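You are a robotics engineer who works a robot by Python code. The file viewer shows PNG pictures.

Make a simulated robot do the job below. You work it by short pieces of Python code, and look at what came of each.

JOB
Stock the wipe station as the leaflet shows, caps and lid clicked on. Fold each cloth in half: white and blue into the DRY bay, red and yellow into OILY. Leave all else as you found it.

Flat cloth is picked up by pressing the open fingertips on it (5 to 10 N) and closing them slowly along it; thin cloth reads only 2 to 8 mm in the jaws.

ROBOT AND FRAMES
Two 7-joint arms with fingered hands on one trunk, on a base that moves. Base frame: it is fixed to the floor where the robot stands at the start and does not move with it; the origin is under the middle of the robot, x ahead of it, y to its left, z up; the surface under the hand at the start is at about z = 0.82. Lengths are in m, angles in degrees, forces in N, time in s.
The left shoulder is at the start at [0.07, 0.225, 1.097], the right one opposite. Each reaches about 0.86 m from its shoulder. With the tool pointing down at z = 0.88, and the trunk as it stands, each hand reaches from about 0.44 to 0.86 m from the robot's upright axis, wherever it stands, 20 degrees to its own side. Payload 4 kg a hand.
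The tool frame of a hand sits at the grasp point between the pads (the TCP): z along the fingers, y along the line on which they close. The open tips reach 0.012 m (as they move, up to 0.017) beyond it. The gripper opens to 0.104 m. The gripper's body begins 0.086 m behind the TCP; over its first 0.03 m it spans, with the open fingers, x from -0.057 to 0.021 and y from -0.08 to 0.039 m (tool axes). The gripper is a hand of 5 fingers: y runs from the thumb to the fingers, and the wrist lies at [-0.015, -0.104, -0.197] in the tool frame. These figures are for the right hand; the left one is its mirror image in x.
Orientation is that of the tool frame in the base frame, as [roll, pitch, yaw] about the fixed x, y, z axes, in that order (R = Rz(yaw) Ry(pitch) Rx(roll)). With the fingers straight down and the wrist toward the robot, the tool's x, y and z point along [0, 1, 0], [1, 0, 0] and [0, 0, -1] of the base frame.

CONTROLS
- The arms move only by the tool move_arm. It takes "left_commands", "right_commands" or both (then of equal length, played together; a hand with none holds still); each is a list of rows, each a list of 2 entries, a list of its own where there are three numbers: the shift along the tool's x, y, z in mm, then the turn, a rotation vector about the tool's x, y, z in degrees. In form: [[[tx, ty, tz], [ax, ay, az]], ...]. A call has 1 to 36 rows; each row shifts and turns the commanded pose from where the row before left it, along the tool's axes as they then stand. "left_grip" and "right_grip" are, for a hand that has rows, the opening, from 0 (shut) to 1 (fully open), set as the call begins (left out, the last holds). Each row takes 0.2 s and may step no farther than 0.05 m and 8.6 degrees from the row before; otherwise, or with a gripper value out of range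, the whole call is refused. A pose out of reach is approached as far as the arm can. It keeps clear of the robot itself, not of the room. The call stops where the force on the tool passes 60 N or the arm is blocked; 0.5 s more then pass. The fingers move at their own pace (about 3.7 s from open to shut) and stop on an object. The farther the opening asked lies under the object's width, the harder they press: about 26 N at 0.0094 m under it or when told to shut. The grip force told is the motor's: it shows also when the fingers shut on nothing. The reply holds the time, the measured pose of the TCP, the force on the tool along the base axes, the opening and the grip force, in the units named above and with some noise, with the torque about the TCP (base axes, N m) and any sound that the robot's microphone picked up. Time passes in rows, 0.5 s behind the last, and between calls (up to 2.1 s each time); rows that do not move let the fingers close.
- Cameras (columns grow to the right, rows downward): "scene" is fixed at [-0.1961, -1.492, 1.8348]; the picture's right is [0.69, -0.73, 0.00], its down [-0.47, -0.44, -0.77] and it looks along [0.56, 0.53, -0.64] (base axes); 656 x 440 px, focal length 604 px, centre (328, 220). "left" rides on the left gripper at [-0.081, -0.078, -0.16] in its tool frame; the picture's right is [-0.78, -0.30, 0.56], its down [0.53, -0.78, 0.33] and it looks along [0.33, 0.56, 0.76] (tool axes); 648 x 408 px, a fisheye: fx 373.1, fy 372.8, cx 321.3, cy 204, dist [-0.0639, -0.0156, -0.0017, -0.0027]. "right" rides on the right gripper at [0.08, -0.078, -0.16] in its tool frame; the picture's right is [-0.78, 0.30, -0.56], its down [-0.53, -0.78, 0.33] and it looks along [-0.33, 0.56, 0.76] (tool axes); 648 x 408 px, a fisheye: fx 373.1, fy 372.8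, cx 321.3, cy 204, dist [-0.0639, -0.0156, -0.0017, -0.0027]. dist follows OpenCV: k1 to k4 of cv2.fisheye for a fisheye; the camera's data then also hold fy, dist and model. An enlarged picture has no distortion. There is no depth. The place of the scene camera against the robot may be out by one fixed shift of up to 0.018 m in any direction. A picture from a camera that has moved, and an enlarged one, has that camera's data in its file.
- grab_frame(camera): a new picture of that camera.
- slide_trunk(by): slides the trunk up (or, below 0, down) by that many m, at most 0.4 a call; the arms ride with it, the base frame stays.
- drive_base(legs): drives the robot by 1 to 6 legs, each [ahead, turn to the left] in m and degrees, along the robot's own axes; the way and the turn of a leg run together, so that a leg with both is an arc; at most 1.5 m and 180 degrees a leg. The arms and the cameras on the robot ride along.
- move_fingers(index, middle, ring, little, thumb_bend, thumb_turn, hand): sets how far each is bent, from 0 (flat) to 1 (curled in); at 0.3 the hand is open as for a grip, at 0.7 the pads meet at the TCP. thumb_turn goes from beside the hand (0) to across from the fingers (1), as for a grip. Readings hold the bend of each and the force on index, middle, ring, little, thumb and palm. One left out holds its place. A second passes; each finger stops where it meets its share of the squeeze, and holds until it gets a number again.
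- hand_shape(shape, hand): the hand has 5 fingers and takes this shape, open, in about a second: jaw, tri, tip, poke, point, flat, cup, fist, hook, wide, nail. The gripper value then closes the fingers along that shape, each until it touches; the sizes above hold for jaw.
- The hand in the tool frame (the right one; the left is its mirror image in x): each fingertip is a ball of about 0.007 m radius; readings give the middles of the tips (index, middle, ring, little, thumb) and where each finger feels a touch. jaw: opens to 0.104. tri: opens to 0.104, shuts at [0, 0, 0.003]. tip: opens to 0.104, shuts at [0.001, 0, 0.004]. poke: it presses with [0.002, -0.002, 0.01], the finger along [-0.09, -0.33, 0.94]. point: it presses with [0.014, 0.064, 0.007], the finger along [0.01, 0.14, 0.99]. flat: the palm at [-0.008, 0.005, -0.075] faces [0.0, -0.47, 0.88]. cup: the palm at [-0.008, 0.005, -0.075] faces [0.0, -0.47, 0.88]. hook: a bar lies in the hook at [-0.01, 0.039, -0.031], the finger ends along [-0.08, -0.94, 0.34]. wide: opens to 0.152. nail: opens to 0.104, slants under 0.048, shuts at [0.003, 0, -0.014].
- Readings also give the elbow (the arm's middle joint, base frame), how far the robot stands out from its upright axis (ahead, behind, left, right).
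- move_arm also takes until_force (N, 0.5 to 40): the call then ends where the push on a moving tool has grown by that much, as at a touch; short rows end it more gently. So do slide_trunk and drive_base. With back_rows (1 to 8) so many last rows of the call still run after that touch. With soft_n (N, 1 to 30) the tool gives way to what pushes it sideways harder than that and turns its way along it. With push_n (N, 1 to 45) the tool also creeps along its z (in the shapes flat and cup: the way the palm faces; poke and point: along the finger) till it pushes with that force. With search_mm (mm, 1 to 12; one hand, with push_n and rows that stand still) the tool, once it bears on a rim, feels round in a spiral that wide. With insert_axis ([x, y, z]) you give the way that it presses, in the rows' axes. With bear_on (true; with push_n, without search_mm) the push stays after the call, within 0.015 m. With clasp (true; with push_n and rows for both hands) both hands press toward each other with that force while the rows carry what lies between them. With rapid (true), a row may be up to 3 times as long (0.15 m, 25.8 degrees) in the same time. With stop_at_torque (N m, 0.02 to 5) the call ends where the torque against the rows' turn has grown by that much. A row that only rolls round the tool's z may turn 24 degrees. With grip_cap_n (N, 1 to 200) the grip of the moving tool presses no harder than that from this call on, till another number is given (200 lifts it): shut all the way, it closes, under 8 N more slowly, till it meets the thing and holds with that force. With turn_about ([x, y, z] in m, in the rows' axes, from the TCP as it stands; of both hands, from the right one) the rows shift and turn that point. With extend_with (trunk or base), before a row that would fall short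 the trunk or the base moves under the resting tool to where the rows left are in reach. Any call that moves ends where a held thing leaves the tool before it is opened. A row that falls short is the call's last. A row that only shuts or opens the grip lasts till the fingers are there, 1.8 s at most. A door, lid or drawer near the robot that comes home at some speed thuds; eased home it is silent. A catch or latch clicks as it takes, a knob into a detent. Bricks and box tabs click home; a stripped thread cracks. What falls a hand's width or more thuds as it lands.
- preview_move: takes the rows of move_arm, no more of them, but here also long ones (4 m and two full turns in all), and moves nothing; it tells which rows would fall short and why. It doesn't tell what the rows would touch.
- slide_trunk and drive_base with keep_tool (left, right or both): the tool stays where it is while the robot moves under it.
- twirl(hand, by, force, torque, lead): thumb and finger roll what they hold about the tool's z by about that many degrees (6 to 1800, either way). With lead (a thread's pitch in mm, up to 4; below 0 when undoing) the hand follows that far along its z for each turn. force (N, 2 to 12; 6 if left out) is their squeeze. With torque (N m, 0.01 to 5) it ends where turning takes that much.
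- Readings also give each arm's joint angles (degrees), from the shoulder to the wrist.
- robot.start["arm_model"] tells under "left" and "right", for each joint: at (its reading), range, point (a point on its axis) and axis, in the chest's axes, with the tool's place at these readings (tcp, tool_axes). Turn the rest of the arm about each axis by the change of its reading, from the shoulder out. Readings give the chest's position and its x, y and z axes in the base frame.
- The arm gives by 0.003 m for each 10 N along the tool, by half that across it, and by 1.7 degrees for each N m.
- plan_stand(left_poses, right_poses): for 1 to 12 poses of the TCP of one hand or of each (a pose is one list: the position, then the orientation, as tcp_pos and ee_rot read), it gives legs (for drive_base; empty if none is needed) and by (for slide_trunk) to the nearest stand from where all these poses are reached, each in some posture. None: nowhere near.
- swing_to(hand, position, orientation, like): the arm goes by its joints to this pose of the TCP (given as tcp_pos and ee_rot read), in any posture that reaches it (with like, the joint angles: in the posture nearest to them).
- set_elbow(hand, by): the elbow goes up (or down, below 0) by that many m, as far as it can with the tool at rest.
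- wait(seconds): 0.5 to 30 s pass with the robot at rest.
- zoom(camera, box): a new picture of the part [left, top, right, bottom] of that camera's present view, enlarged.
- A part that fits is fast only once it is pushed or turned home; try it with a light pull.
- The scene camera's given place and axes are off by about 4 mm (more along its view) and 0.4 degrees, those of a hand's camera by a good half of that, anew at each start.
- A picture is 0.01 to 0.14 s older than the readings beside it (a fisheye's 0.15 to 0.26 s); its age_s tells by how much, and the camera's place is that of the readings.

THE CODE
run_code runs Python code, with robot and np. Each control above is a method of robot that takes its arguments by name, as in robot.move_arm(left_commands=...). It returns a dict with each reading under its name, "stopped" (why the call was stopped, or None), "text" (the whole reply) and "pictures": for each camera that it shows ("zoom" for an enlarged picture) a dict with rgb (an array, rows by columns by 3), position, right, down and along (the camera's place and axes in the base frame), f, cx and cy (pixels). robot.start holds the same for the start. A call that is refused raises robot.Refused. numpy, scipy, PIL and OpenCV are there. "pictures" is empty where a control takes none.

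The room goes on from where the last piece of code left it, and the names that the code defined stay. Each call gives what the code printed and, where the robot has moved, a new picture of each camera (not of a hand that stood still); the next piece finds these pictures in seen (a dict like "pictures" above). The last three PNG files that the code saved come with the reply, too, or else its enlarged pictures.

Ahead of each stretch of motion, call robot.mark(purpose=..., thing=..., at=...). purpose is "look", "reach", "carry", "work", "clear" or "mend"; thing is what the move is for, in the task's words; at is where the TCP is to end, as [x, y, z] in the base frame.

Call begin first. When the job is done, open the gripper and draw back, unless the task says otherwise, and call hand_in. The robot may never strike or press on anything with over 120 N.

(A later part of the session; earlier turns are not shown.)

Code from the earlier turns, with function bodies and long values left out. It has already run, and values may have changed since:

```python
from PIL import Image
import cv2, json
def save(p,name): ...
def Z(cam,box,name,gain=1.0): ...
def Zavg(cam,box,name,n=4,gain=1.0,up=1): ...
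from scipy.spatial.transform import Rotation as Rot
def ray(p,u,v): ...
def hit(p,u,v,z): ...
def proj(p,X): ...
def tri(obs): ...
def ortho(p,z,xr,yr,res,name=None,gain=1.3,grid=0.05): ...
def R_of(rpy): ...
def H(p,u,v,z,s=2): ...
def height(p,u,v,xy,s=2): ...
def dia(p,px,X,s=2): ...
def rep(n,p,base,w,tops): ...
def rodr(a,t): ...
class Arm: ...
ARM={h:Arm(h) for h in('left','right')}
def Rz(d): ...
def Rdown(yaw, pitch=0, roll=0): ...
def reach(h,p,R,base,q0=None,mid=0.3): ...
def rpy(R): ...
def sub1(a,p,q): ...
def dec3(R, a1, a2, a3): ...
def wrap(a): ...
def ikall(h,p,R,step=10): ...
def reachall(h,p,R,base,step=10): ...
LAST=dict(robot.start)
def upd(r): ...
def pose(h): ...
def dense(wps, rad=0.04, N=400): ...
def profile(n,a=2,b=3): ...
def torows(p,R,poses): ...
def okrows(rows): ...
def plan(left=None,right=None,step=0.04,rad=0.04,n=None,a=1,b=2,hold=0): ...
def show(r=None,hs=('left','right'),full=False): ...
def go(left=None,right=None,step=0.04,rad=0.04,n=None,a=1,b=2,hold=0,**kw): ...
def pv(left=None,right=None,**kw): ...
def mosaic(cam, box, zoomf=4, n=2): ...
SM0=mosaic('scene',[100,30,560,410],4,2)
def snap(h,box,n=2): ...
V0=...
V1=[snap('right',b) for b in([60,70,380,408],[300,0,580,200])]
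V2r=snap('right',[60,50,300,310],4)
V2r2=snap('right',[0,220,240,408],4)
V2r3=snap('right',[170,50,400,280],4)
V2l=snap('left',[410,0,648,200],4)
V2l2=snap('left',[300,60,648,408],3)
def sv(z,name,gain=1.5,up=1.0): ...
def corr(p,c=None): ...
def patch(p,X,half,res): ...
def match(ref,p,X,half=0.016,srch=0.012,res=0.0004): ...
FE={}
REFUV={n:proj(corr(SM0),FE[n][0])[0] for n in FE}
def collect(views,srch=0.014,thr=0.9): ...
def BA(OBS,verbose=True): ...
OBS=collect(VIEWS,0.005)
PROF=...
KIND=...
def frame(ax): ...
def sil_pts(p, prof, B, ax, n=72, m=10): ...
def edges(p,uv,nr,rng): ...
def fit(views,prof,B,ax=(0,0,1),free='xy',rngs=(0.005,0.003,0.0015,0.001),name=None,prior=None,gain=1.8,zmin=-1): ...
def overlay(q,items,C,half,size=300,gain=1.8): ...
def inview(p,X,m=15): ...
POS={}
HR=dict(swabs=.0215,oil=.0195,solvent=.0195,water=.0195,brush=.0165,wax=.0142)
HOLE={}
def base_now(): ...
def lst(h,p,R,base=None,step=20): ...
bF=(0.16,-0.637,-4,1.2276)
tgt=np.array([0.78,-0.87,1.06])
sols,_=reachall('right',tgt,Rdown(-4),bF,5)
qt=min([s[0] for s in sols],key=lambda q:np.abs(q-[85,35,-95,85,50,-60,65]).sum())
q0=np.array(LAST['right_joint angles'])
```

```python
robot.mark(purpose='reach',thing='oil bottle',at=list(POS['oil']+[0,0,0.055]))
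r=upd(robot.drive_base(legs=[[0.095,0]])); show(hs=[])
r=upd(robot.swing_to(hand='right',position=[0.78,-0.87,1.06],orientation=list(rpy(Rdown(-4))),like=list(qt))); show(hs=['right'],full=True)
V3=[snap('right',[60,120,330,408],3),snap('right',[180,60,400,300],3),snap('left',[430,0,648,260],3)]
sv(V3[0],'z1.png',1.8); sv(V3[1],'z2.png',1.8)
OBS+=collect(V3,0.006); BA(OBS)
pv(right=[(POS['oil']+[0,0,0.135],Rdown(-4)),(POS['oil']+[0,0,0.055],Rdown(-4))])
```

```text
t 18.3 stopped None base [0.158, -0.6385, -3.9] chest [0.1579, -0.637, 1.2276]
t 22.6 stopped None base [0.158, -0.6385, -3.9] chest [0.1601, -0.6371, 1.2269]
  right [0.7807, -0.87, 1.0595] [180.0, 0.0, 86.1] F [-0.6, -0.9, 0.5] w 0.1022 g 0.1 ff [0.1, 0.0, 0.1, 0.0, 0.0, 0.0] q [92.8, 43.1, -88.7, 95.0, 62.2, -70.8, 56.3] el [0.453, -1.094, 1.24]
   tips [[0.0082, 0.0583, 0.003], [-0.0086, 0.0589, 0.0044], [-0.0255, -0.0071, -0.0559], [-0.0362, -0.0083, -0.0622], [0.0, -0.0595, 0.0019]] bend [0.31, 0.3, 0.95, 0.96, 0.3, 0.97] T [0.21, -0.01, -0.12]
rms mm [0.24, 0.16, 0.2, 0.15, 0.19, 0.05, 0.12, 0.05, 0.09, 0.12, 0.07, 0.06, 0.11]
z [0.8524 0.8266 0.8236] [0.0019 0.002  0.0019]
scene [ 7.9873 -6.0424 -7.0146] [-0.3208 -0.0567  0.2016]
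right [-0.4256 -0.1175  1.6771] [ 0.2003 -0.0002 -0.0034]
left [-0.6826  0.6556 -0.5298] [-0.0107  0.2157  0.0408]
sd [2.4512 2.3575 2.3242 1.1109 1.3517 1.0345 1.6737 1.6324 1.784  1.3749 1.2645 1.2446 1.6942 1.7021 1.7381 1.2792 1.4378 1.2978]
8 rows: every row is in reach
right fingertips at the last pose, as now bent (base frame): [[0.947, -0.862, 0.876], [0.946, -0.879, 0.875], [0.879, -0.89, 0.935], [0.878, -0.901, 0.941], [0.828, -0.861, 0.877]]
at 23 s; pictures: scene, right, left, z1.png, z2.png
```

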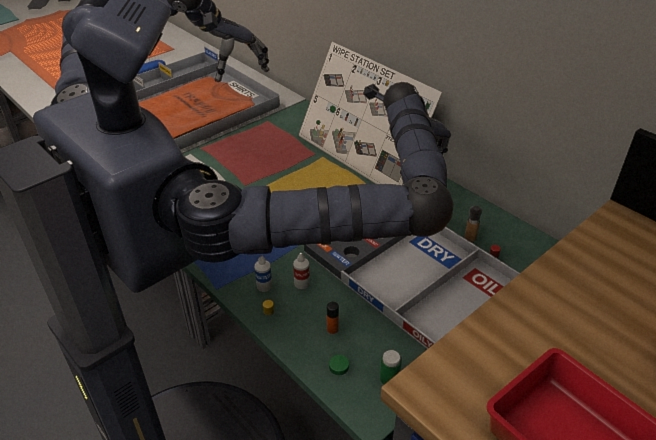

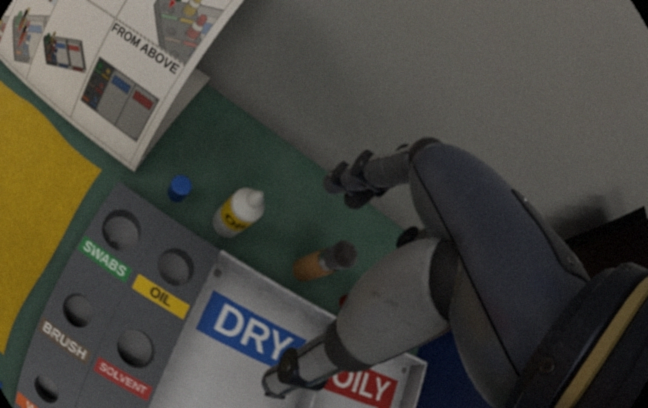

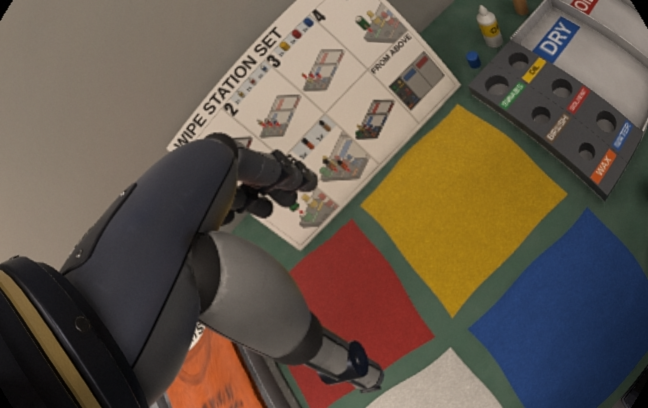

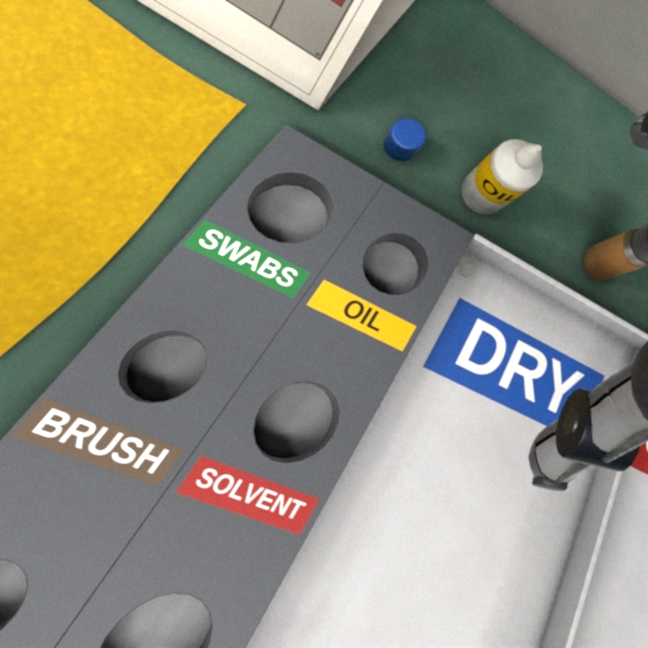

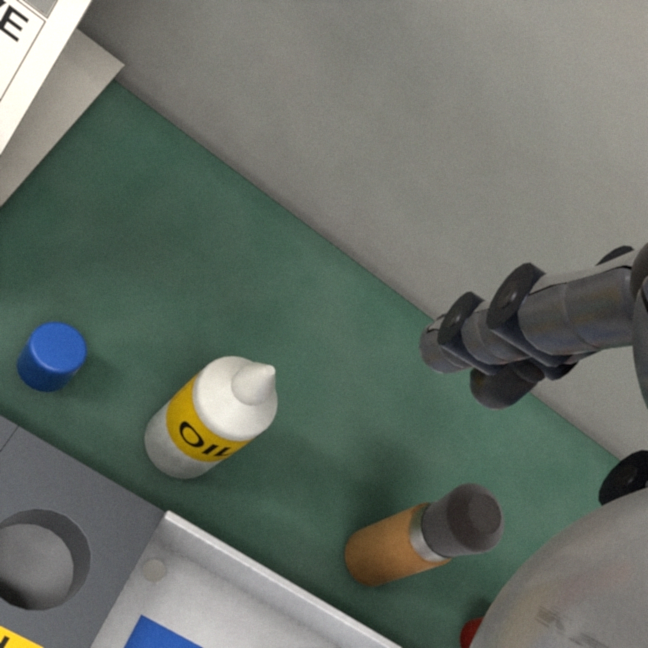

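```python
ZT=0.8233; ZB=0.8524; ZF=0.8266
for n in('oil','bcap','brush'):
    B,_,q=fit([SM0,V3[1]],PROF[KIND[n]],np.r_[POS[n][:2],ZT],rngs=(0.003,0.0015,0.001)); print(n,POS[n],B,q,fit([V3[1]],PROF[KIND[n]],B,rngs=(0.002,0.001))[0]); POS[n]=B
for n in HOLE:
    vs=[SM0,V2r]+([V3[0]] if inview(V3[0],HOLE[n],40) else [])
    B,_,q=fit(vs,[(HR[n],0)],np.r_[HOLE[n][:2],ZB],rngs=(0.002,0.001)); print(n,HOLE[n],B,q); HOLE[n]=B
p=POS['oil']
r=go(right=[(p+[0,0,0.135],Rdown(-4)),(p+[0,0,0.055],Rdown(-4))],right_grip=0.62,rad=0.025,step=0.035,b=3); show(hs=['right'],full=True)
z=snap('right',[200,120,440,400],2); sv(z,'z1.png',1.8)
```

```text
oil [ 0.8888 -0.8652  0.8231] [ 0.8917 -0.8645  0.8233] [(159, 266), (113, 233)] [ 0.8936 -0.8654  0.8233]
bcap [ 0.8912 -0.796   0.8231] [ 0.8944 -0.7954  0.8233] [(40, 147), (138, 144)] [ 0.8945 -0.7954  0.8233]
brush [ 0.8795 -0.9775  0.8231] [ 0.883  -0.977   0.8233] [(216, 274), (156, 277)] [ 0.884  -0.9783  0.8233]
swabs [ 0.8101 -0.7605  0.8521] [ 0.8113 -0.7606  0.8524] [(57, 71), (25, 67), (6, 71)]
oil [ 0.8044 -0.8281  0.8521] [ 0.8058 -0.8281  0.8524] [(57, 71), (32, 68), (8, 72)]
brush [ 0.7151 -0.7524  0.8521] [ 0.7159 -0.7527  0.8524] [(55, 72), (33, 72), (13, 72)]
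solvent [ 0.7092 -0.8199  0.8521] [ 0.7103 -0.8201  0.8524] [(59, 72), (25, 69), (11, 72)]
wax [ 0.6196 -0.744   0.8521] [ 0.6204 -0.7446  0.8524] [(68, 72), (55, 72)]
water [ 0.6139 -0.8118  0.8521] [ 0.6145 -0.8123  0.8524] [(59, 71), (56, 71)]
t 24.8 stopped None base [0.158, -0.6385, -3.9] chest [0.1597, -0.6371, 1.2268]
  right [0.891, -0.8646, 0.878] [179.9, 0.0, 86.1] F [0.2, -1.1, 2.1] w 0.0644 g 0.0 ff [0.0, 0.0, 0.1, 0.0, 0.0, 0.0] q [75.6, 22.2, -91.1, 52.7, 57.7, -46.8, 43.9] el [0.509, -0.994, 1.149]
   tips [[0.0086, 0.0391, 0.0035], [-0.0082, 0.0389, 0.0038], [-0.0255, -0.0071, -0.0559], [-0.0362, -0.0083, -0.0622], [0.0003, -0.0408, 0.0027]] bend [0.45, 0.45, 0.95, 0.96, 0.45, 0.99] T [0.21, 0.21, -0.03]
at 25 s; pictures: scene, right, z1.png
```

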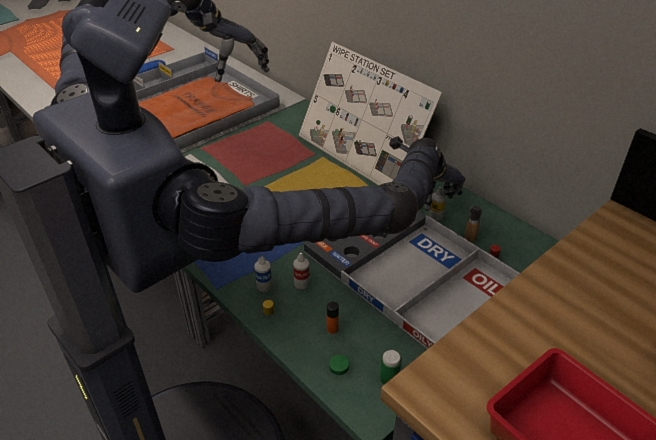

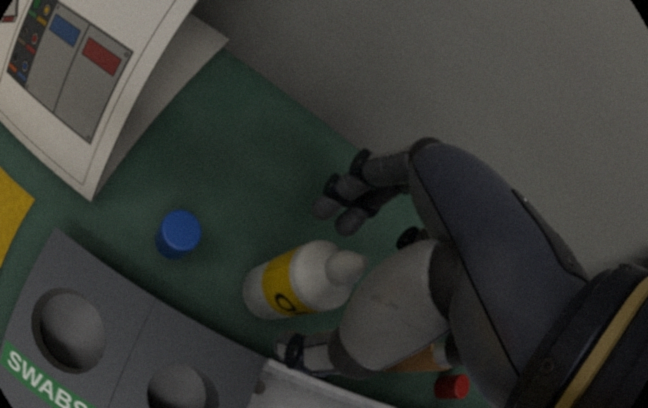

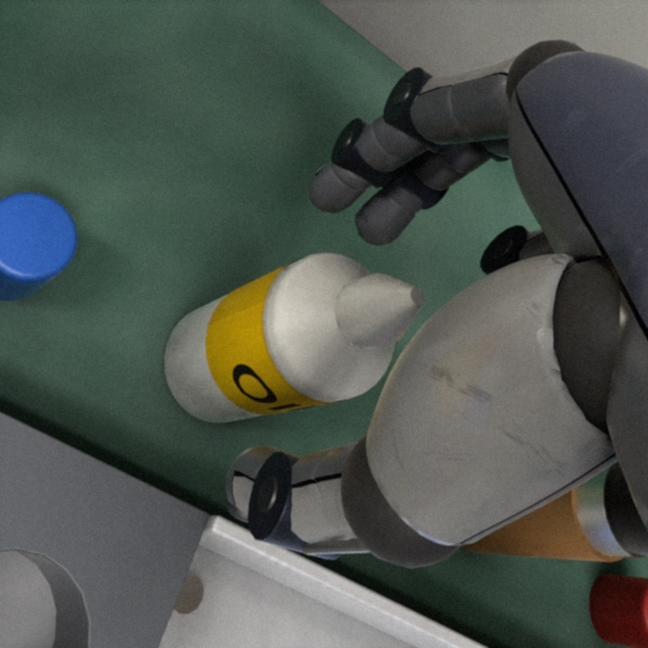

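```python
V4=[z,snap('right',[0,230,280,408],3)]
sv(V4[1],'z2.png',2.0)
ims=[]
for n in('oil','swabs','solvent','brush'):
    print(n,HOLE[n])
    for nm,v in(('SM0',SM0),('V2r',V2r),('V2l',V2l),('V3r',V3[0]),('V3l',V3[2]),('V4',V4[1])):
        if inview(v,HOLE[n],10):
            B,_,q=fit([v],[(HR[n],0)],HOLE[n],rngs=(0.003,0.002,0.001),name=''); print('   ',nm,((B-HOLE[n])*1000).round(1),q)
            if n=='oil': ims+=fit.ims
for nm,v in(('SM0',SM0),('V2r',V2r),('V2l',V2l),('V3r',V3[1]),('V3l',V3[2]),('V4',V4[0])):
    B,_,q=fit([v],PROF['bottle'],POS['oil'],name=''); print('oil bottle',nm,((B-POS['oil'])*1000).round(1),q); ims+=fit.ims
ims=[cv2.resize(i,(220,220)) for i in ims]
while len(ims)%6: ims.append(ims[0]*0)
Image.fromarray(np.vstack([np.hstack(ims[i:i+6]) for i in range(0,len(ims),6)])).save('z1.png')
for i,p in enumerate(V3): print(i,p['hand'],[n for q,n,_ in OBS if q is p])
```

```text
oil [ 0.8058 -0.8281  0.8524]
    SM0 [-0.1 -0.1  0. ] [(58, 71)]
    V2r [-1.  -0.1  0. ] [(36, 69)]
    V2l [-1.3  1.6  0. ] [(29, 72)]
    V3r [2.  0.7 0. ] [(59, 72)]
    V3l [ 0.5 -0.1  0. ] [(29, 72)]
    V4 [0.3 0.9 0. ] [(31, 72)]
swabs [ 0.8113 -0.7606  0.8524]
    SM0 [ 0.1 -0.   0. ] [(57, 71)]
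    V2r [-0.8 -0.   0. ] [(40, 66)]
    V2l [-0.8  0.8  0. ] [(31, 72)]
    V3r [2.1 0.7 0. ] [(60, 71)]
    V3l [0.6 0.1 0. ] [(31, 70)]
    V4 [ 0.3 -0.9  0. ] [(33, 63)]
solvent [ 0.7103 -0.8201  0.8524]
    SM0 [-0.  -0.3  0. ] [(65, 72)]
    V2r [-0.8 -0.1  0. ] [(49, 68)]
    V2l [-1.1  1.5  0. ] [(35, 72)]
    V3r [2.  0.5 0. ] [(56, 72)]
    V3l [ 0.6 -0.1  0. ] [(30, 70)]
    V4 [2.4 0.7 0. ] [(38, 72)]
brush [ 0.7159 -0.7527  0.8524]
    SM0 [ 0.  -0.1  0. ] [(61, 72)]
    V2r [-0.6 -0.1  0. ] [(55, 72)]
    V2l [-1.   1.8  0. ] [(28, 69)]
    V3r [1.9 1.  0. ] [(55, 72)]
    V3l [0.5 0.2 0. ] [(41, 71)]
    V4 [ 1.8 -0.4  0. ] [(34, 45)]
oil bottle SM0 [1.7 1.1 0. ] [(169, 266)]
oil bottle V2r [-0.3 -1.5  0. ] [(185, 262)]
oil bottle V2l [-0.6 -1.3  0. ] [(115, 274)]
oil bottle V3r [ 1.7 -0.8  0. ] [(152, 234)]
oil bottle V3l [ 0.9 -3.2  0. ] [(148, 273)]
oil bottle V4 [-3.1 -0.1  0. ] [(200, 227)]
0 right ['lsw', 'loil', 'lbr', 'lsol', 'dD', 'dY', 'yFR']
1 right []
2 left ['lsw', 'loil', 'lbr', 'lsol', 'lwax', 'lwat', 'dD', 'dY', 'oO', 'yFR', 'yFL']
at 25 s; pictures: z2.png, z1.png
```

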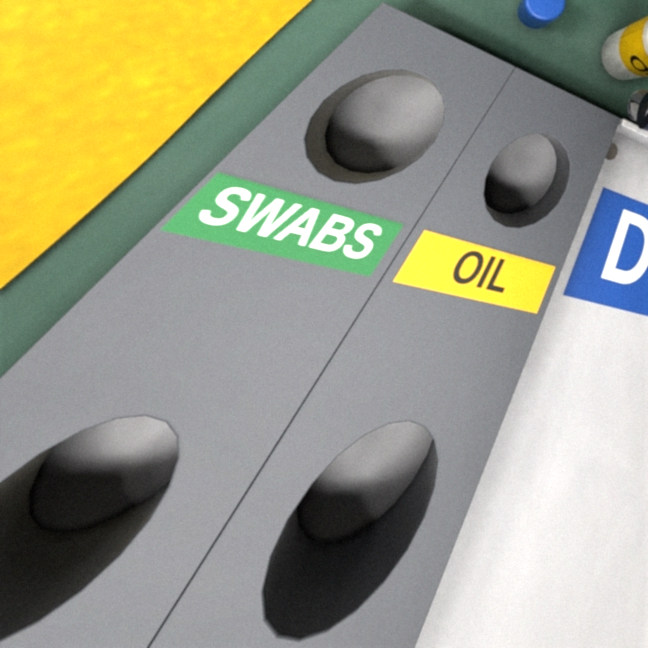

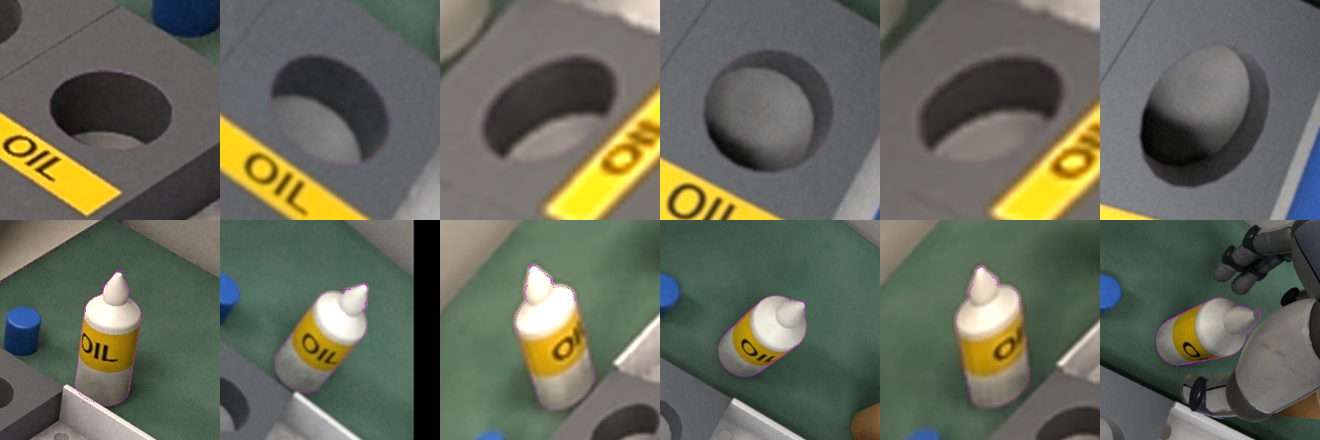

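```python
def camtool(v):
    p,R=v['tcp']; M=np.stack([v['right'],v['down'],v['along']],1); return (R.T@(v['position']-p)*1000).round(1),Rot.from_matrix(R.T@M).as_rotvec(degrees=True).round(2)
for nm,v in(('V0',V0[0]),('V1',V1[0]),('V2r',V2r),('V2r3',V2r3),('V3r',V3[0]),('V3r1',V3[1]),('V4',V4[0]),('V4b',V4[1]),('V2l',V2l),('V3l',V3[2])): print(nm,v['position'],*camtool(v))
r=robot.grab_frame(camera='right'); print(r['text']); 
a=[robot.zoom(camera='right',box=[200,120,440,400])['pictures']['zoom'] for i in range(4)]
for x in a:
    x['hand']='right'; print(x['position'],x['along'],fit([x],PROF['bottle'],POS['oil'])[0]-POS['oil'], fit([x],PROF['bottle'],POS['oil'],free='xyz')[0]-POS['oil'])
V4.append(snap('right',[0,0,260,280],3))
for nm,v in(('V3r',V3[0]),('V4b',V4[1]),('V4c',V4[2]),('V2r',V2r)):
    for n in FE:
        X=FE[n][0]; m=match(SM0,v,hit(corr(SM0),*REFUV[n],X[2]),srch=0.008)
        if m and m[1]>0.85: print(nm,n,((m[2]-X)*1000).round(1),round(m[1],2))
sv(V4[2],'z1.png',1.5,0.6)
```

```text
V0 [ 0.2866 -0.4093  1.1782] [  80.8  -78.3 -159.2] [-38.61  38.55 143.62]
V1 [ 0.3927 -0.1399  1.3089] [  80.8  -78.3 -159.1] [-38.65  38.54 143.62]
V2r [ 0.4472 -0.7968  1.3099] [  80.7  -78.2 -159.2] [-38.59  38.51 143.62]
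V2r3 [ 0.4472 -0.7968  1.3099] [  80.7  -78.2 -159.2] [-38.59  38.51 143.62]
V3r [ 0.7082 -0.7839  1.2185] [  81.   -78.2 -159. ] [-38.65  38.53 143.57]
V3r1 [ 0.7082 -0.7839  1.2185] [  81.   -78.2 -159. ] [-38.65  38.53 143.57]
V4 [ 0.8182 -0.7786  1.0369] [  80.8  -78.2 -159. ] [-38.63  38.47 143.55]
V4b [ 0.8182 -0.7786  1.0369] [  80.8  -78.2 -159. ] [-38.63  38.47 143.55]
V2l [ 0.4299 -0.4939  1.3491] [ -81.3  -77.7 -159.1] [ -38.65  -38.52 -143.58]
V3l [ 0.5242 -0.5006  1.3494] [ -81.3  -77.8 -159.2] [ -38.57  -38.57 -143.62]
taken
[ 0.8182 -0.7786  1.0369] [ 0.5332 -0.3713 -0.7601] [-0.0031 -0.      0.    ] [-0.0028 -0.0005 -0.001 ]
[ 0.8182 -0.7786  1.0369] [ 0.5332 -0.3713 -0.7601] [-0.0031 -0.0001  0.    ] [-0.0028 -0.0005 -0.001 ]
[ 0.8182 -0.7786  1.0369] [ 0.5332 -0.3713 -0.7601] [-0.0031 -0.0001  0.    ] [-0.0028 -0.0005 -0.0009]
[ 0.8182 -0.7786  1.0369] [ 0.5332 -0.3713 -0.7601] [-0.0031 -0.0001  0.    ] [-0.0028 -0.0005 -0.001 ]
V3r lsw [1.3 0.5 0. ] 0.99
V3r loil [1.3 0.3 0. ] 0.99
V3r lbr [1.  0.5 0. ] 0.99
V3r lsol [1.1 0.3 0. ] 0.99
V3r dD [ 1.5  0.2 -0. ] 0.99
V3r dY [1.6 0.  0. ] 0.92
V3r yFR [1.5 0.9 0. ] 0.97
V4b lsw [-0.4 -0.9  0. ] 0.96
V4b loil [-0.3  0.5  0. ] 0.98
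V4c yFR [-2.3 -1.6  0. ] 0.96
V2r lsw [-0.8 -0.5  0. ] 0.97
V2r loil [-0.8 -0.5  0. ] 0.98
V2r lbr [-0.7 -0.4  0. ] 0.99
V2r lsol [-0.7 -0.4  0. ] 0.99
V2r lwax [-0.5 -0.3 -0. ] 0.99
V2r lwat [-0.6 -0.2  0. ] 0.99
V2r dD [-0.8 -0.4 -0. ] 0.99
V2r yFR [-0.9 -0.6  0. ] 0.98
at 25 s; pictures: z1.png
```

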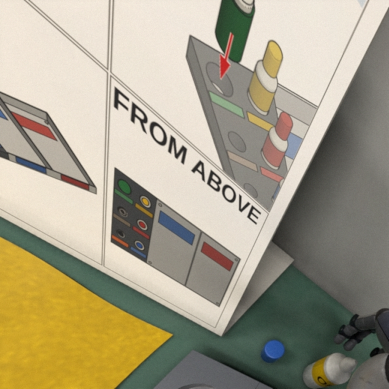

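```python
for n in HOLE:
    B,_,q=fit([SM0],[(HR[n],0)],HOLE[n],rngs=(0.002,0.001)); FE['h'+n]=[B,'b']; REFUV['h'+n]=proj(corr(SM0),B)[0]
def collect2(views,srch=0.006,skip=()):
    obs=[]
    for p in views:
        for n in FE:
            if n in skip: continue
            if n[0]=='h':
                X=FE[n][0]; rr=HR[n[1:]]
                if not all(inview(p,X+d,4) for d in([rr,0,0],[-rr,0,0],[0,rr,0],[0,-rr,0])): continue
                best=max((fit([p],[(rr+dr,0)],X,rngs=(0.003,0.0015,0.001)) for dr in(-0.0004,0,0.0004)),key=lambda t:t[2][0][0])
                if best[2][0][0]>45: obs.append((p,n,proj(corr(p),best[0])[0]))
            else:
                m=match(SM0,p,hit(corr(SM0),*REFUV[n],FE[n][0][2]),srch=srch)
                if m and m[1]>0.92: obs.append((p,n,m[0]))
    return obs
V4.append(snap('right',[20,270,230,408],3))
GOOD=V0+V1+[V2r,V2r2,V2r3,V2l,V2l2,V3[2]]+V4
OBS=collect2(GOOD); BA(OBS); OBS=collect2(GOOD,0.004); zs_=BA(OBS)
def resid(views):
    for i,p in enumerate(views):
        o=[(n,(hit(corr(p),*uv,FE[n][0][2])-FE[n][0])[:2]*1000) for q,n,uv in OBS if q is p]
        if o: print(i,p['hand'],p['position'],'mean',np.mean([x[1] for x in o],0).round(1),' '.join('%s(%.1f,%.1f)'%(n,*d) for n,d in o))
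resid(GOOD)
sv(V4[3],'z1.png',2,0.7)
```

```text
rms mm [0.17, 0.09, 0.11, 0.15, 0.11, 0.1, 0.09, 0.07, 0.11, 0.15, 0.1, 0.16, 0.24, 0.14, 0.14]
z [0.8508 0.8252 0.8231] [0.0019 0.0019 0.0019]
scene [ 7.8679 -3.777  -7.6745] [-0.2863 -0.0754  0.2996]
right [ 0.2805 -0.4677  1.2537] [ 0.1182 -0.0943  0.0486]
left [-0.0798  0.9999 -0.2465] [-0.0058  0.2474  0.125 ]
sd [2.3525 2.3365 2.1999 1.0535 1.2833 0.958  1.6772 1.6338 1.7543 1.1841 1.2086 1.277  1.6751 1.7018 1.7113 1.2146 1.3826 1.2571]
rms mm [0.17, 0.09, 0.11, 0.16, 0.11, 0.1, 0.08, 0.07, 0.1, 0.14, 0.12, 0.08, 0.25, 0.21, 0.14]
z [0.8508 0.8252 0.8231] [0.0019 0.0019 0.0019]
scene [ 7.879  -3.7552 -7.5331] [-0.285  -0.0772  0.3059]
right [ 0.3172 -0.4674  1.2475] [ 0.1169 -0.1032  0.0517]
left [-0.035   0.9887 -0.2543] [-0.0043  0.2428  0.1295]
sd [2.3421 2.3259 2.1865 1.0418 1.2744 0.9554 1.6768 1.6334 1.7533 1.1825 1.203  1.2694 1.6732 1.7004 1.7106 1.2028 1.3646 1.2534]
0 right [ 0.2866 -0.4093  1.1782] mean [0.7 0.1] wNR(-0.1,-0.1) bFL(0.6,0.0) wFR(0.7,-0.3) yNL(0.4,0.1) rNL(0.8,0.5) yFL(0.9,-0.0) rFR(1.0,-0.6) rFL(1.3,0.3) wNL(0.3,0.6)
1 right [ 0.2866 -0.4093  1.1782] mean [ 0.7 -0. ] bFL(0.5,-0.1) wFR(0.5,0.2) yNL(0.6,0.0) rNR(0.6,0.1) yFR(0.9,-0.5) yFL(0.9,0.1) rFR(1.0,-0.1)
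2 right [ 0.2866 -0.4093  1.1782] mean [ 0.5 -0.1] wNR(0.2,0.4) bFL(0.4,-0.1) yFR(1.0,-0.6)
3 left [ 0.5267 -0.1251  1.2388] mean [-0.4  0.5] wFR(-0.4,0.4) yNL(0.0,0.0) yFR(-0.5,0.9) yFL(-0.6,0.4) rFR(-0.5,0.7)
4 right [ 0.3927 -0.1399  1.3089] mean [-0.4 -0.1] wNR(-0.3,-0.5) wFR(-0.0,-0.2) yNL(-0.3,0.1) rFL(-0.9,0.2)
6 right [ 0.4472 -0.7968  1.3099] mean [0.8 0. ] lsw(1.1,0.1) loil(1.1,-0.2) lbr(0.9,0.2) lsol(0.8,-0.0) lwax(0.7,0.4) lwat(0.6,0.2) dD(0.9,-0.3) yFR(1.0,0.1) hswabs(1.0,0.0) hoil(0.9,-0.2) hbrush(0.7,0.0) hsolvent(1.0,0.0) hwax(0.6,0.0) hwater(0.6,-0.0)
7 right [ 0.4472 -0.7968  1.3099] mean [ 0.6 -0. ] lwat(0.6,-0.0)
8 right [ 0.4472 -0.7968  1.3099] mean [ 0.9 -0. ] lsw(1.1,0.1) loil(1.0,-0.0) lsol(0.8,0.1) dD(0.8,-0.1) dY(0.8,-0.2) oO(0.7,-0.3) hswabs(0.8,0.1) hoil(1.0,-0.1) hsolvent(0.7,0.0)
9 left [ 0.4299 -0.4939  1.3491] mean [-0.3  0.6] loil(-0.3,0.4) lbr(-0.3,0.5) lsol(-0.3,0.6) lwax(-0.2,0.5) lwat(-0.2,0.6) dD(-0.4,0.7) dY(-0.4,0.7) oO(-0.4,0.7) yFR(-0.4,0.6) hswabs(-0.8,0.8) hsolvent(-0.5,0.8) hwax(-0.2,0.6) hwater(-0.3,0.7)
10 left [ 0.4299 -0.4939  1.3491] mean [-0.4  0.4] lwax(-0.3,0.3) lwat(-0.3,0.5) dD(-0.5,0.5) wNR(0.1,0.3) wFR(-0.3,0.2) yNL(-0.5,0.4) yFR(-0.3,0.2) yFL(-0.6,0.3) hwax(-0.4,0.6) hwater(-0.4,0.8)
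11 left [ 0.5242 -0.5006  1.3494] mean [ 0.9 -1. ] lsw(1.1,-1.2) loil(1.0,-1.3) lbr(0.8,-1.1) lsol(0.7,-1.2) lwax(0.7,-1.0) lwat(0.7,-1.1) dD(1.0,-1.2) dY(1.0,-1.4) oO(1.0,-1.6) yFR(1.3,-0.8) yFL(1.4,-0.3) hswabs(0.9,-0.8) hoil(0.9,-1.0) hbrush(0.8,-0.7) hsolvent(0.8,-1.0) hwax(0.7,-0.7) hwater(0.7,-1.0)
13 right [ 0.8182 -0.7786  1.0369] mean [-0.  0.] lsw(-0.0,-0.3) loil(0.1,0.3) hswabs(-0.1,-0.2) hoil(-0.0,0.2)
14 right [ 0.8182 -0.7786  1.0369] mean [-0.7 -0.6] yFR(-0.7,-0.6)
15 right [ 0.8182 -0.7786  1.0369] mean [ 0.1 -0. ] lsw(0.0,-0.3) loil(0.1,0.3) hswabs(0.2,-0.4) hoil(-0.0,0.3)
at 25 s; pictures: z1.png
```

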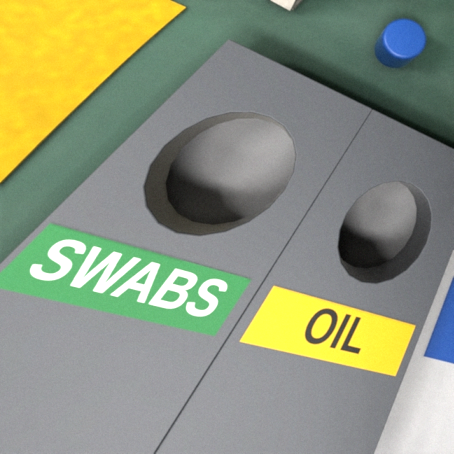

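```python
ZT=0.8222; ZB=0.8508; ZF=0.8252
for n in HOLE: HOLE[n]=FE['h'+n][0].copy()
for n in POS:
    vs=[SM0]+[v for v in(V2r,V2r2,V2r3) if inview(v,POS[n]+[0,0,0.02],25)][:1]+[v for v in(V2l,) if inview(v,POS[n]+[0,0,0.02])]
    POS[n]=fit(vs,PROF[KIND[n]],np.r_[POS[n][:2],ZT])[0]
print(POS,HOLE)
B,_,q=fit([V4[0]],PROF['bottle'],POS['oil']); print(B,q,pose('right')[0])
def grip_at(h,p,R,cap=12,val=0.0,n=2,hold=2):
    return go(**{h:[(p,R)],h+'_grip':val},n=n,a=0,b=0,hold=hold,grip_cap_n=cap)
r=grip_at('right',np.r_[B[:2],ZT+0.055],Rdown(-4),cap=14,hold=5); show(hs=['right'],full=True)
```

```text
{'water': array([ 0.4124, -0.7216,  0.8222]), 'solvent': array([ 0.4775, -0.78  ,  0.8222]), 'ycap': array([ 0.3678, -0.7851,  0.8222]), 'wax': array([ 0.426 , -0.9253,  0.8222]), 'lid': array([ 0.363 , -1.0003,  0.8222]), 'tube': array([ 0.4126, -1.0929,  0.8222]), 'oil': array([ 0.8896, -0.8656,  0.8222]), 'bcap': array([ 0.8921, -0.7963,  0.8222]), 'brush': array([ 0.8803, -0.9781,  0.8222]), 'rcap': array([ 0.8652, -1.0555,  0.8222])} {'swabs': array([ 0.8109, -0.7605,  0.8508]), 'oil': array([ 0.8052, -0.8281,  0.8508]), 'brush': array([ 0.7153, -0.7523,  0.8508]), 'solvent': array([ 0.7096, -0.82  ,  0.8508]), 'wax': array([ 0.6198, -0.7442,  0.8508]), 'water': array([ 0.614 , -0.8119,  0.8508])}
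[ 0.8889 -0.8652  0.8222] [(181, 245)] [ 0.891  -0.8646  0.878 ]
t 26.7 stopped None base [0.158, -0.6385, -3.9] chest [0.1599, -0.6371, 1.2267]
  right [0.8892, -0.8651, 0.8771] [179.9, 0.0, 86.1] F [-0.3, -0.3, 0.9] w 0.03 g 14.4 ff [5.3, 5.5, 0.0, 0.1, 10.7, 0.0] q [75.5, 22.6, -91.2, 53.4, 57.4, -46.9, 44.4] el [0.508, -0.996, 1.148]
   tips [[0.0088, 0.0198, 0.0037], [-0.0089, 0.0203, 0.0029], [-0.0245, -0.0069, -0.0575], [-0.0363, -0.0086, -0.0642], [-0.0003, -0.0235, 0.0031]] bend [0.6, 0.61, 0.97, 0.98, 0.57, 1.0] T [0.08, 0.09, -0.22]
at 27 s; pictures: scene, right
```

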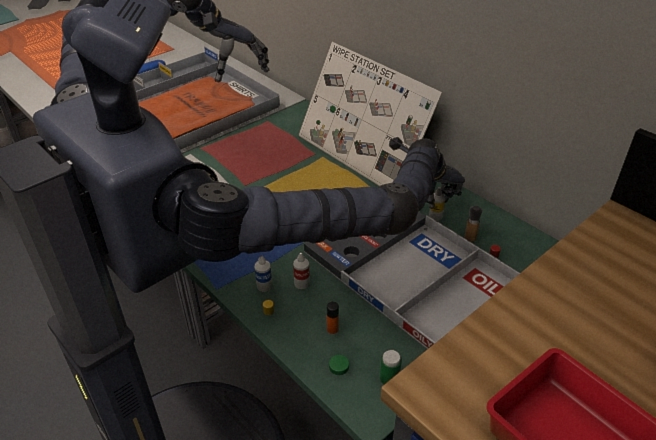

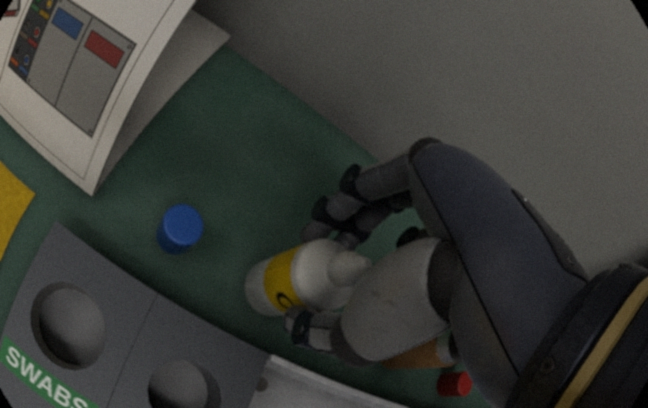

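```python
zg=snap('right',[220,190,400,370],2)
Bg,ag,q=fit([zg],PROF['bottle'],B,free='xyt'); print('gripped',Bg,ag,q)
p,R=pose('right'); off=R.T@(Bg-p); print('in tool',off,R.T@ag)
h=HOLE['oil']
robot.mark(purpose='carry',thing='oil bottle',at=list(np.r_[h[:2],ZF+0.055]))
tp=np.r_[h[:2],ZB+0.010]-Rdown(-4)@off
r=go(right=[(p+[0,0,0.055],Rdown(-4)),(tp+[0,0,0.016],Rdown(-4)),(tp,Rdown(-4))],rad=0.02,step=0.03,hold=1); show(hs=['right'],full=True)
```

```text
gripped [ 0.8898 -0.8657  0.8222] [-0.037  -0.009   0.9993] [(170, 237)]
in tool [-0.0005  0.0006  0.0549] [-0.0115 -0.0346 -0.9993]
t 28.5 stopped None base [0.158, -0.6385, -3.9] chest [0.16, -0.6371, 1.2262]
  right [0.8054, -0.8271, 0.916] [-180.0, 0.0, 85.6] F [-0.8, -0.3, 0.5] w 0.0281 g 14.1 ff [6.8, 6.6, 0.1, 0.0, 12.9, 0.0] q [79.0, 33.2, -93.3, 84.8, 47.9, -60.3, 64.9] el [0.483, -1.049, 1.17]
   tips [[0.0088, 0.0198, 0.0037], [-0.0096, 0.019, 0.0043], [-0.0253, -0.0053, -0.065], [-0.0365, -0.0064, -0.0693], [-0.0003, -0.0235, 0.0031]] bend [0.6, 0.61, 1.0, 1.0, 0.58, 1.0] T [0.02, 0.15, -0.18]
at 29 s; pictures: scene, right, 168_zoom.png, 169_zoom.png
```

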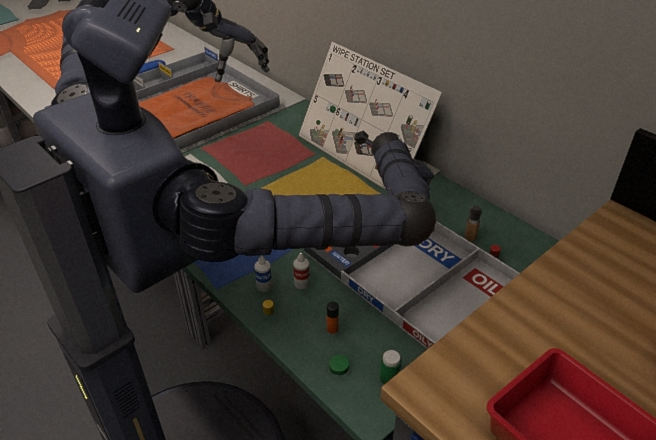

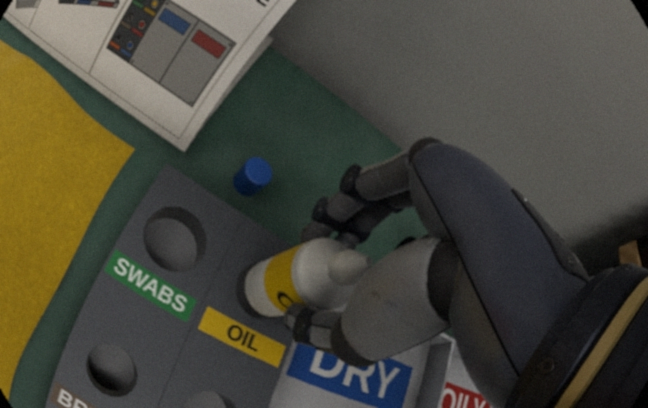

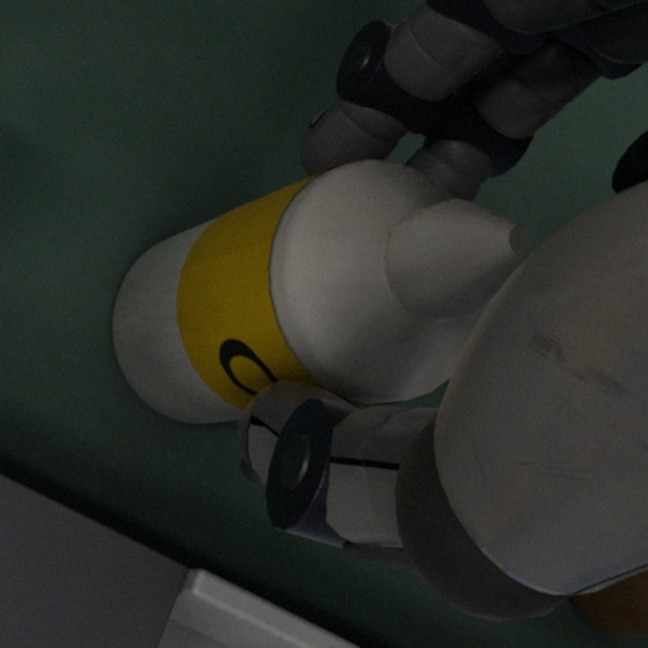

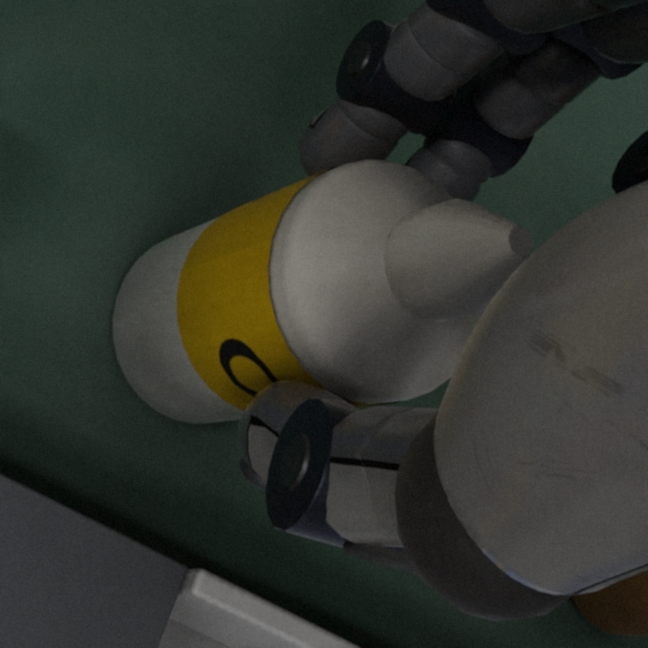

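```python
def boxat(h,X,half):
    p=dict(robot.grab_frame(camera=h)['pictures'][h]); u=proj(p,X)[0]; H_,W_=p['rgb'].shape[:2]
    d=np.linalg.norm(np.array(X)-p['position']); k=max(half/d*p['f'],22)
    return [int(max(0,u[0]-k)),int(max(0,u[1]-k)),int(min(W_,u[0]+k)),int(min(H_,u[1]+k))]
def look(h,X,half,n=3):
    b=boxat(h,X,half)
    if h=='scene': return Zavg(h,b,None,n=n)
    return snap(h,b,n)
def local(p,srch=0.005,near=None):
    # how the station's marks lie in this picture against the model
    o=collect2([p],srch); d=[(n,(hit(corr(p),*uv,FE[n][0][2])-FE[n][0])[:2]) for _,n,uv in o if FE[n][1]!='c']
    return d
p,R=pose('right'); Bh=p+R@off
zr=look('right',Bh+[0,0,0.02],0.075); zl=look('left',Bh+[0,0,0.02],0.09)
for v in(zr,zl): print([(n,(d*1000).round(1)) for n,d in local(v)])
ims=[]
for vs in([zr],[zl],[zr,zl]):
    b,a,q=fit(vs,PROF['bottle'],Bh,free='xyt',name=''); print(b,a,q,'vs hole',((b-h)*1000).round(1)); 
sv(zr,'z1.png',2); sv(zl,'z2.png',2); Image.fromarray(np.hstack(fit.ims)).save('z3.png')
```

```text
[('loil', array([0.1, 0.5])), ('dY', array([0.4, 1.3])), ('hswabs', array([-0.2,  0.3]))]
[('lsw', array([ 0.1, -0.3])), ('loil', array([ 0.1, -0.3])), ('lsol', array([-0. , -0.2])), ('dD', array([ 0.2, -0. ])), ('dY', array([ 0.1, -0. ])), ('hswabs', array([-0.,  0.])), ('hsolvent', array([ 0.1, -0.1]))]
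[ 0.8058 -0.8277  0.8611] [-0.0212 -0.0103  0.9997] [(197, 239)] vs hole [ 0.6  0.4 10.3]
[ 0.8061 -0.829   0.8611] [-0.0185 -0.0147  0.9997] [(166, 246)] vs hole [ 0.9 -0.9 10.3]
[ 0.8062 -0.8291  0.8612] [-0.0265  0.004   0.9996] [(128, 240), (141, 234)] vs hole [ 1.  -1.1 10.3]
at 29 s; pictures: z1.png, z2.png, z3.png
```

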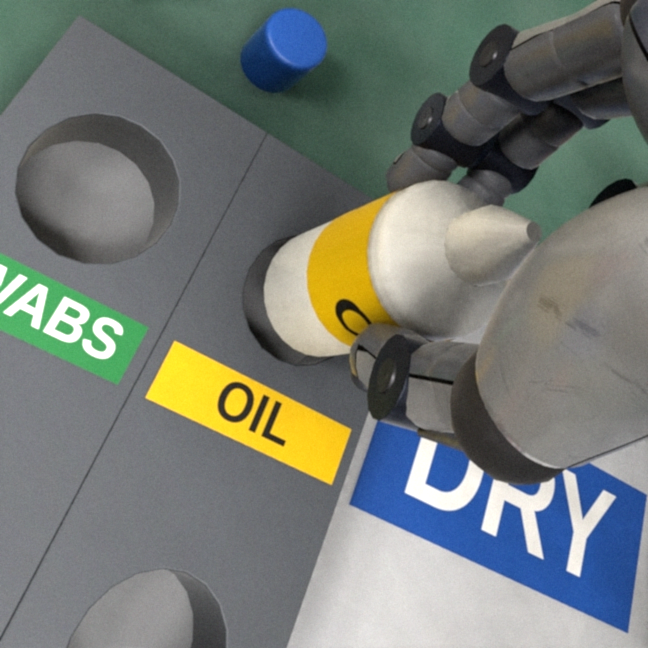

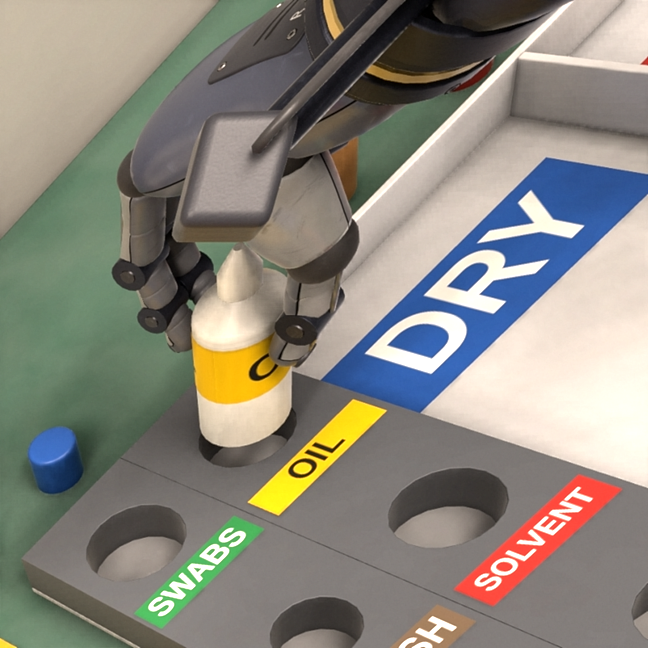

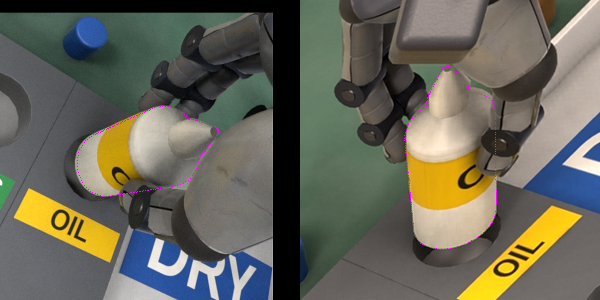

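```python
def aligned(h,b,a,target,k=1.0):
    # TCP pose that puts the held thing's foot b / axis a at target, upright
    p,R=pose(h); v=np.cross(a,[0,0,1.]); dR=Rot.from_rotvec(v*k).as_matrix()
    return np.array(target)+dR@(p-b),dR@R
def lower(h,b,a,xy,z_end,z_al,force=6,stepmm=6,k=1.0,**kw):
    p,R=pose(h); p1,R1=aligned(h,b,a,np.r_[xy,z_al],k); p2=p1+[0,0,z_end-z_al]
    n=int(np.ceil(abs(z_end-z_al)*1000/stepmm)); ps=[(p1,R1)]+[(p1+(p2-p1)*(i+1)/n,R1) for i in range(n)]
    r=upd(robot.move_arm(**{h+'_commands':torows(p,R,ps)},until_force=force,**kw)); print('aim',p2); return r
b=np.array([0.8059,-0.8285,0.8611]); a=np.array([-0.02,-0.011,1.0])
r=lower('right',b,a,h[:2],ZF-0.001,ZB+0.007); show(hs=['right'],full=True)
zl=look('left',np.r_[h[:2],ZB+0.03],0.08,2); sv(zl,'z1.png',2,0.8)
print(fit([zl],PROF['bottle'],np.r_[h[:2],ZF],free='xyz',zmin=0.03))
```

```text
aim [ 0.8058 -0.8261  0.8791]
t 30.5 stopped None base [0.158, -0.6385, -3.9] chest [0.1595, -0.637, 1.2273]
  right [0.8058, -0.826, 0.8808] [-178.8, 0.6, 85.6] F [-1.1, -1.4, 2.9] w 0.0281 g 13.9 ff [7.0, 6.5, 0.0, 0.1, 12.8, 0.1] q [76.6, 31.1, -95.3, 80.7, 46.9, -57.4, 65.3] el [0.487, -1.039, 1.158]
   tips [[0.0088, 0.0198, 0.0037], [-0.0096, 0.019, 0.0043], [-0.0253, -0.0053, -0.065], [-0.0365, -0.0064, -0.0693], [0.0008, -0.0237, 0.0039]] bend [0.6, 0.61, 1.0, 1.0, 0.58, 1.0] T [0.24, 0.0, -0.08]
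(array([ 0.7974, -0.8195,  0.834 ]), array([0., 0., 1.]), [(98, 168)])
at 30 s; pictures: scene, right, z1.png
```

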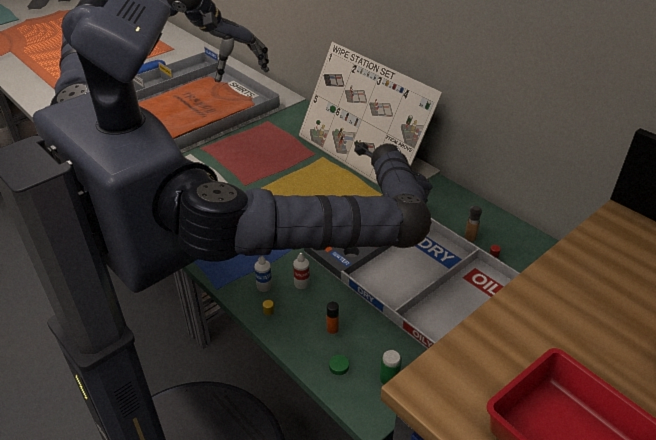

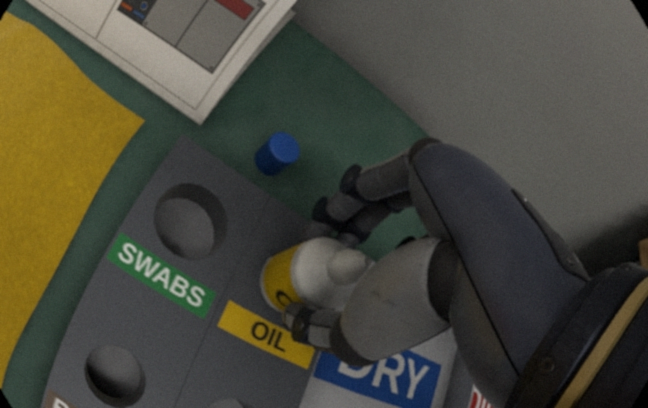

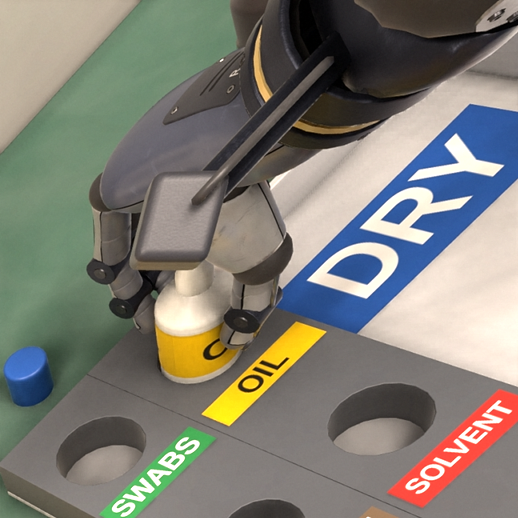

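```python
ZERO=[[0,0,0],[0,0,0]]
def release_and_go(h,val,wps,wait=3,**kw):
    c=plan(**{h:wps},**kw); rows=[ZERO]*wait+c[h+'_commands']
    return upd(robot.move_arm(**{h+'_commands':rows,h+'_grip':val}))
fw=np.array([np.cos(np.radians(-4)),np.sin(np.radians(-4)),0])
p,R=pose('right')
robot.mark(purpose='clear',thing='oil bottle',at=list(p+[0,0,0.085]))
r=release_and_go('right',0.62,[(p+[0,0,0.09],R),(POS['solvent']+0.17*fw+[0,0,0.14],Rdown(-4))],rad=0.03); show(hs=['right'])
robot.mark(purpose='reach',thing='solvent bottle',at=list(POS['solvent']+[0,0,0.055]))
r=upd(robot.drive_base(legs=[[-0.17,0]])); show()
```

```text
t 34.1 stopped None base [0.158, -0.6385, -3.9] chest [0.1596, -0.6371, 1.2276]
  right [0.6459, -0.7923, 0.9609] [-179.8, 0.2, 86.0] F [0.5, -0.7, 2.4] w 0.064 g 0.1 ff [0.0, 0.0, 0.1, 0.0, 0.1, 0.1] q [81.9, 43.2, -94.5, 122.9, 42.6, -80.2, 85.3] el [0.45, -1.095, 1.19]
t 35.8 stopped None base [-0.0076, -0.6261, -4.0] chest [-0.0078, -0.6255, 1.2276]
  left [0.4561, -0.437, 1.1885] [-179.9, 0.1, 71.1] F [-0.6, -0.8, 0.1] w 0.1037 g 0.1 ff [0.0, 0.1, 0.0, 0.0, 0.0, 0.0] q [104.7, 65.3, -73.0, 126.0, -94.0, 85.3, -133.0] el [0.242, -0.125, 1.273]
  right [0.4787, -0.7801, 0.9596] [-179.8, 0.2, 86.1] F [0.0, -0.2, 1.3] w 0.064 g 0.1 ff [0.0, 0.0, 0.0, 0.0, 0.0, 0.0] q [81.9, 43.2, -94.5, 122.9, 42.5, -80.2, 85.3] el [0.28, -1.083, 1.19]
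at 36 s; pictures: scene, right, left
```

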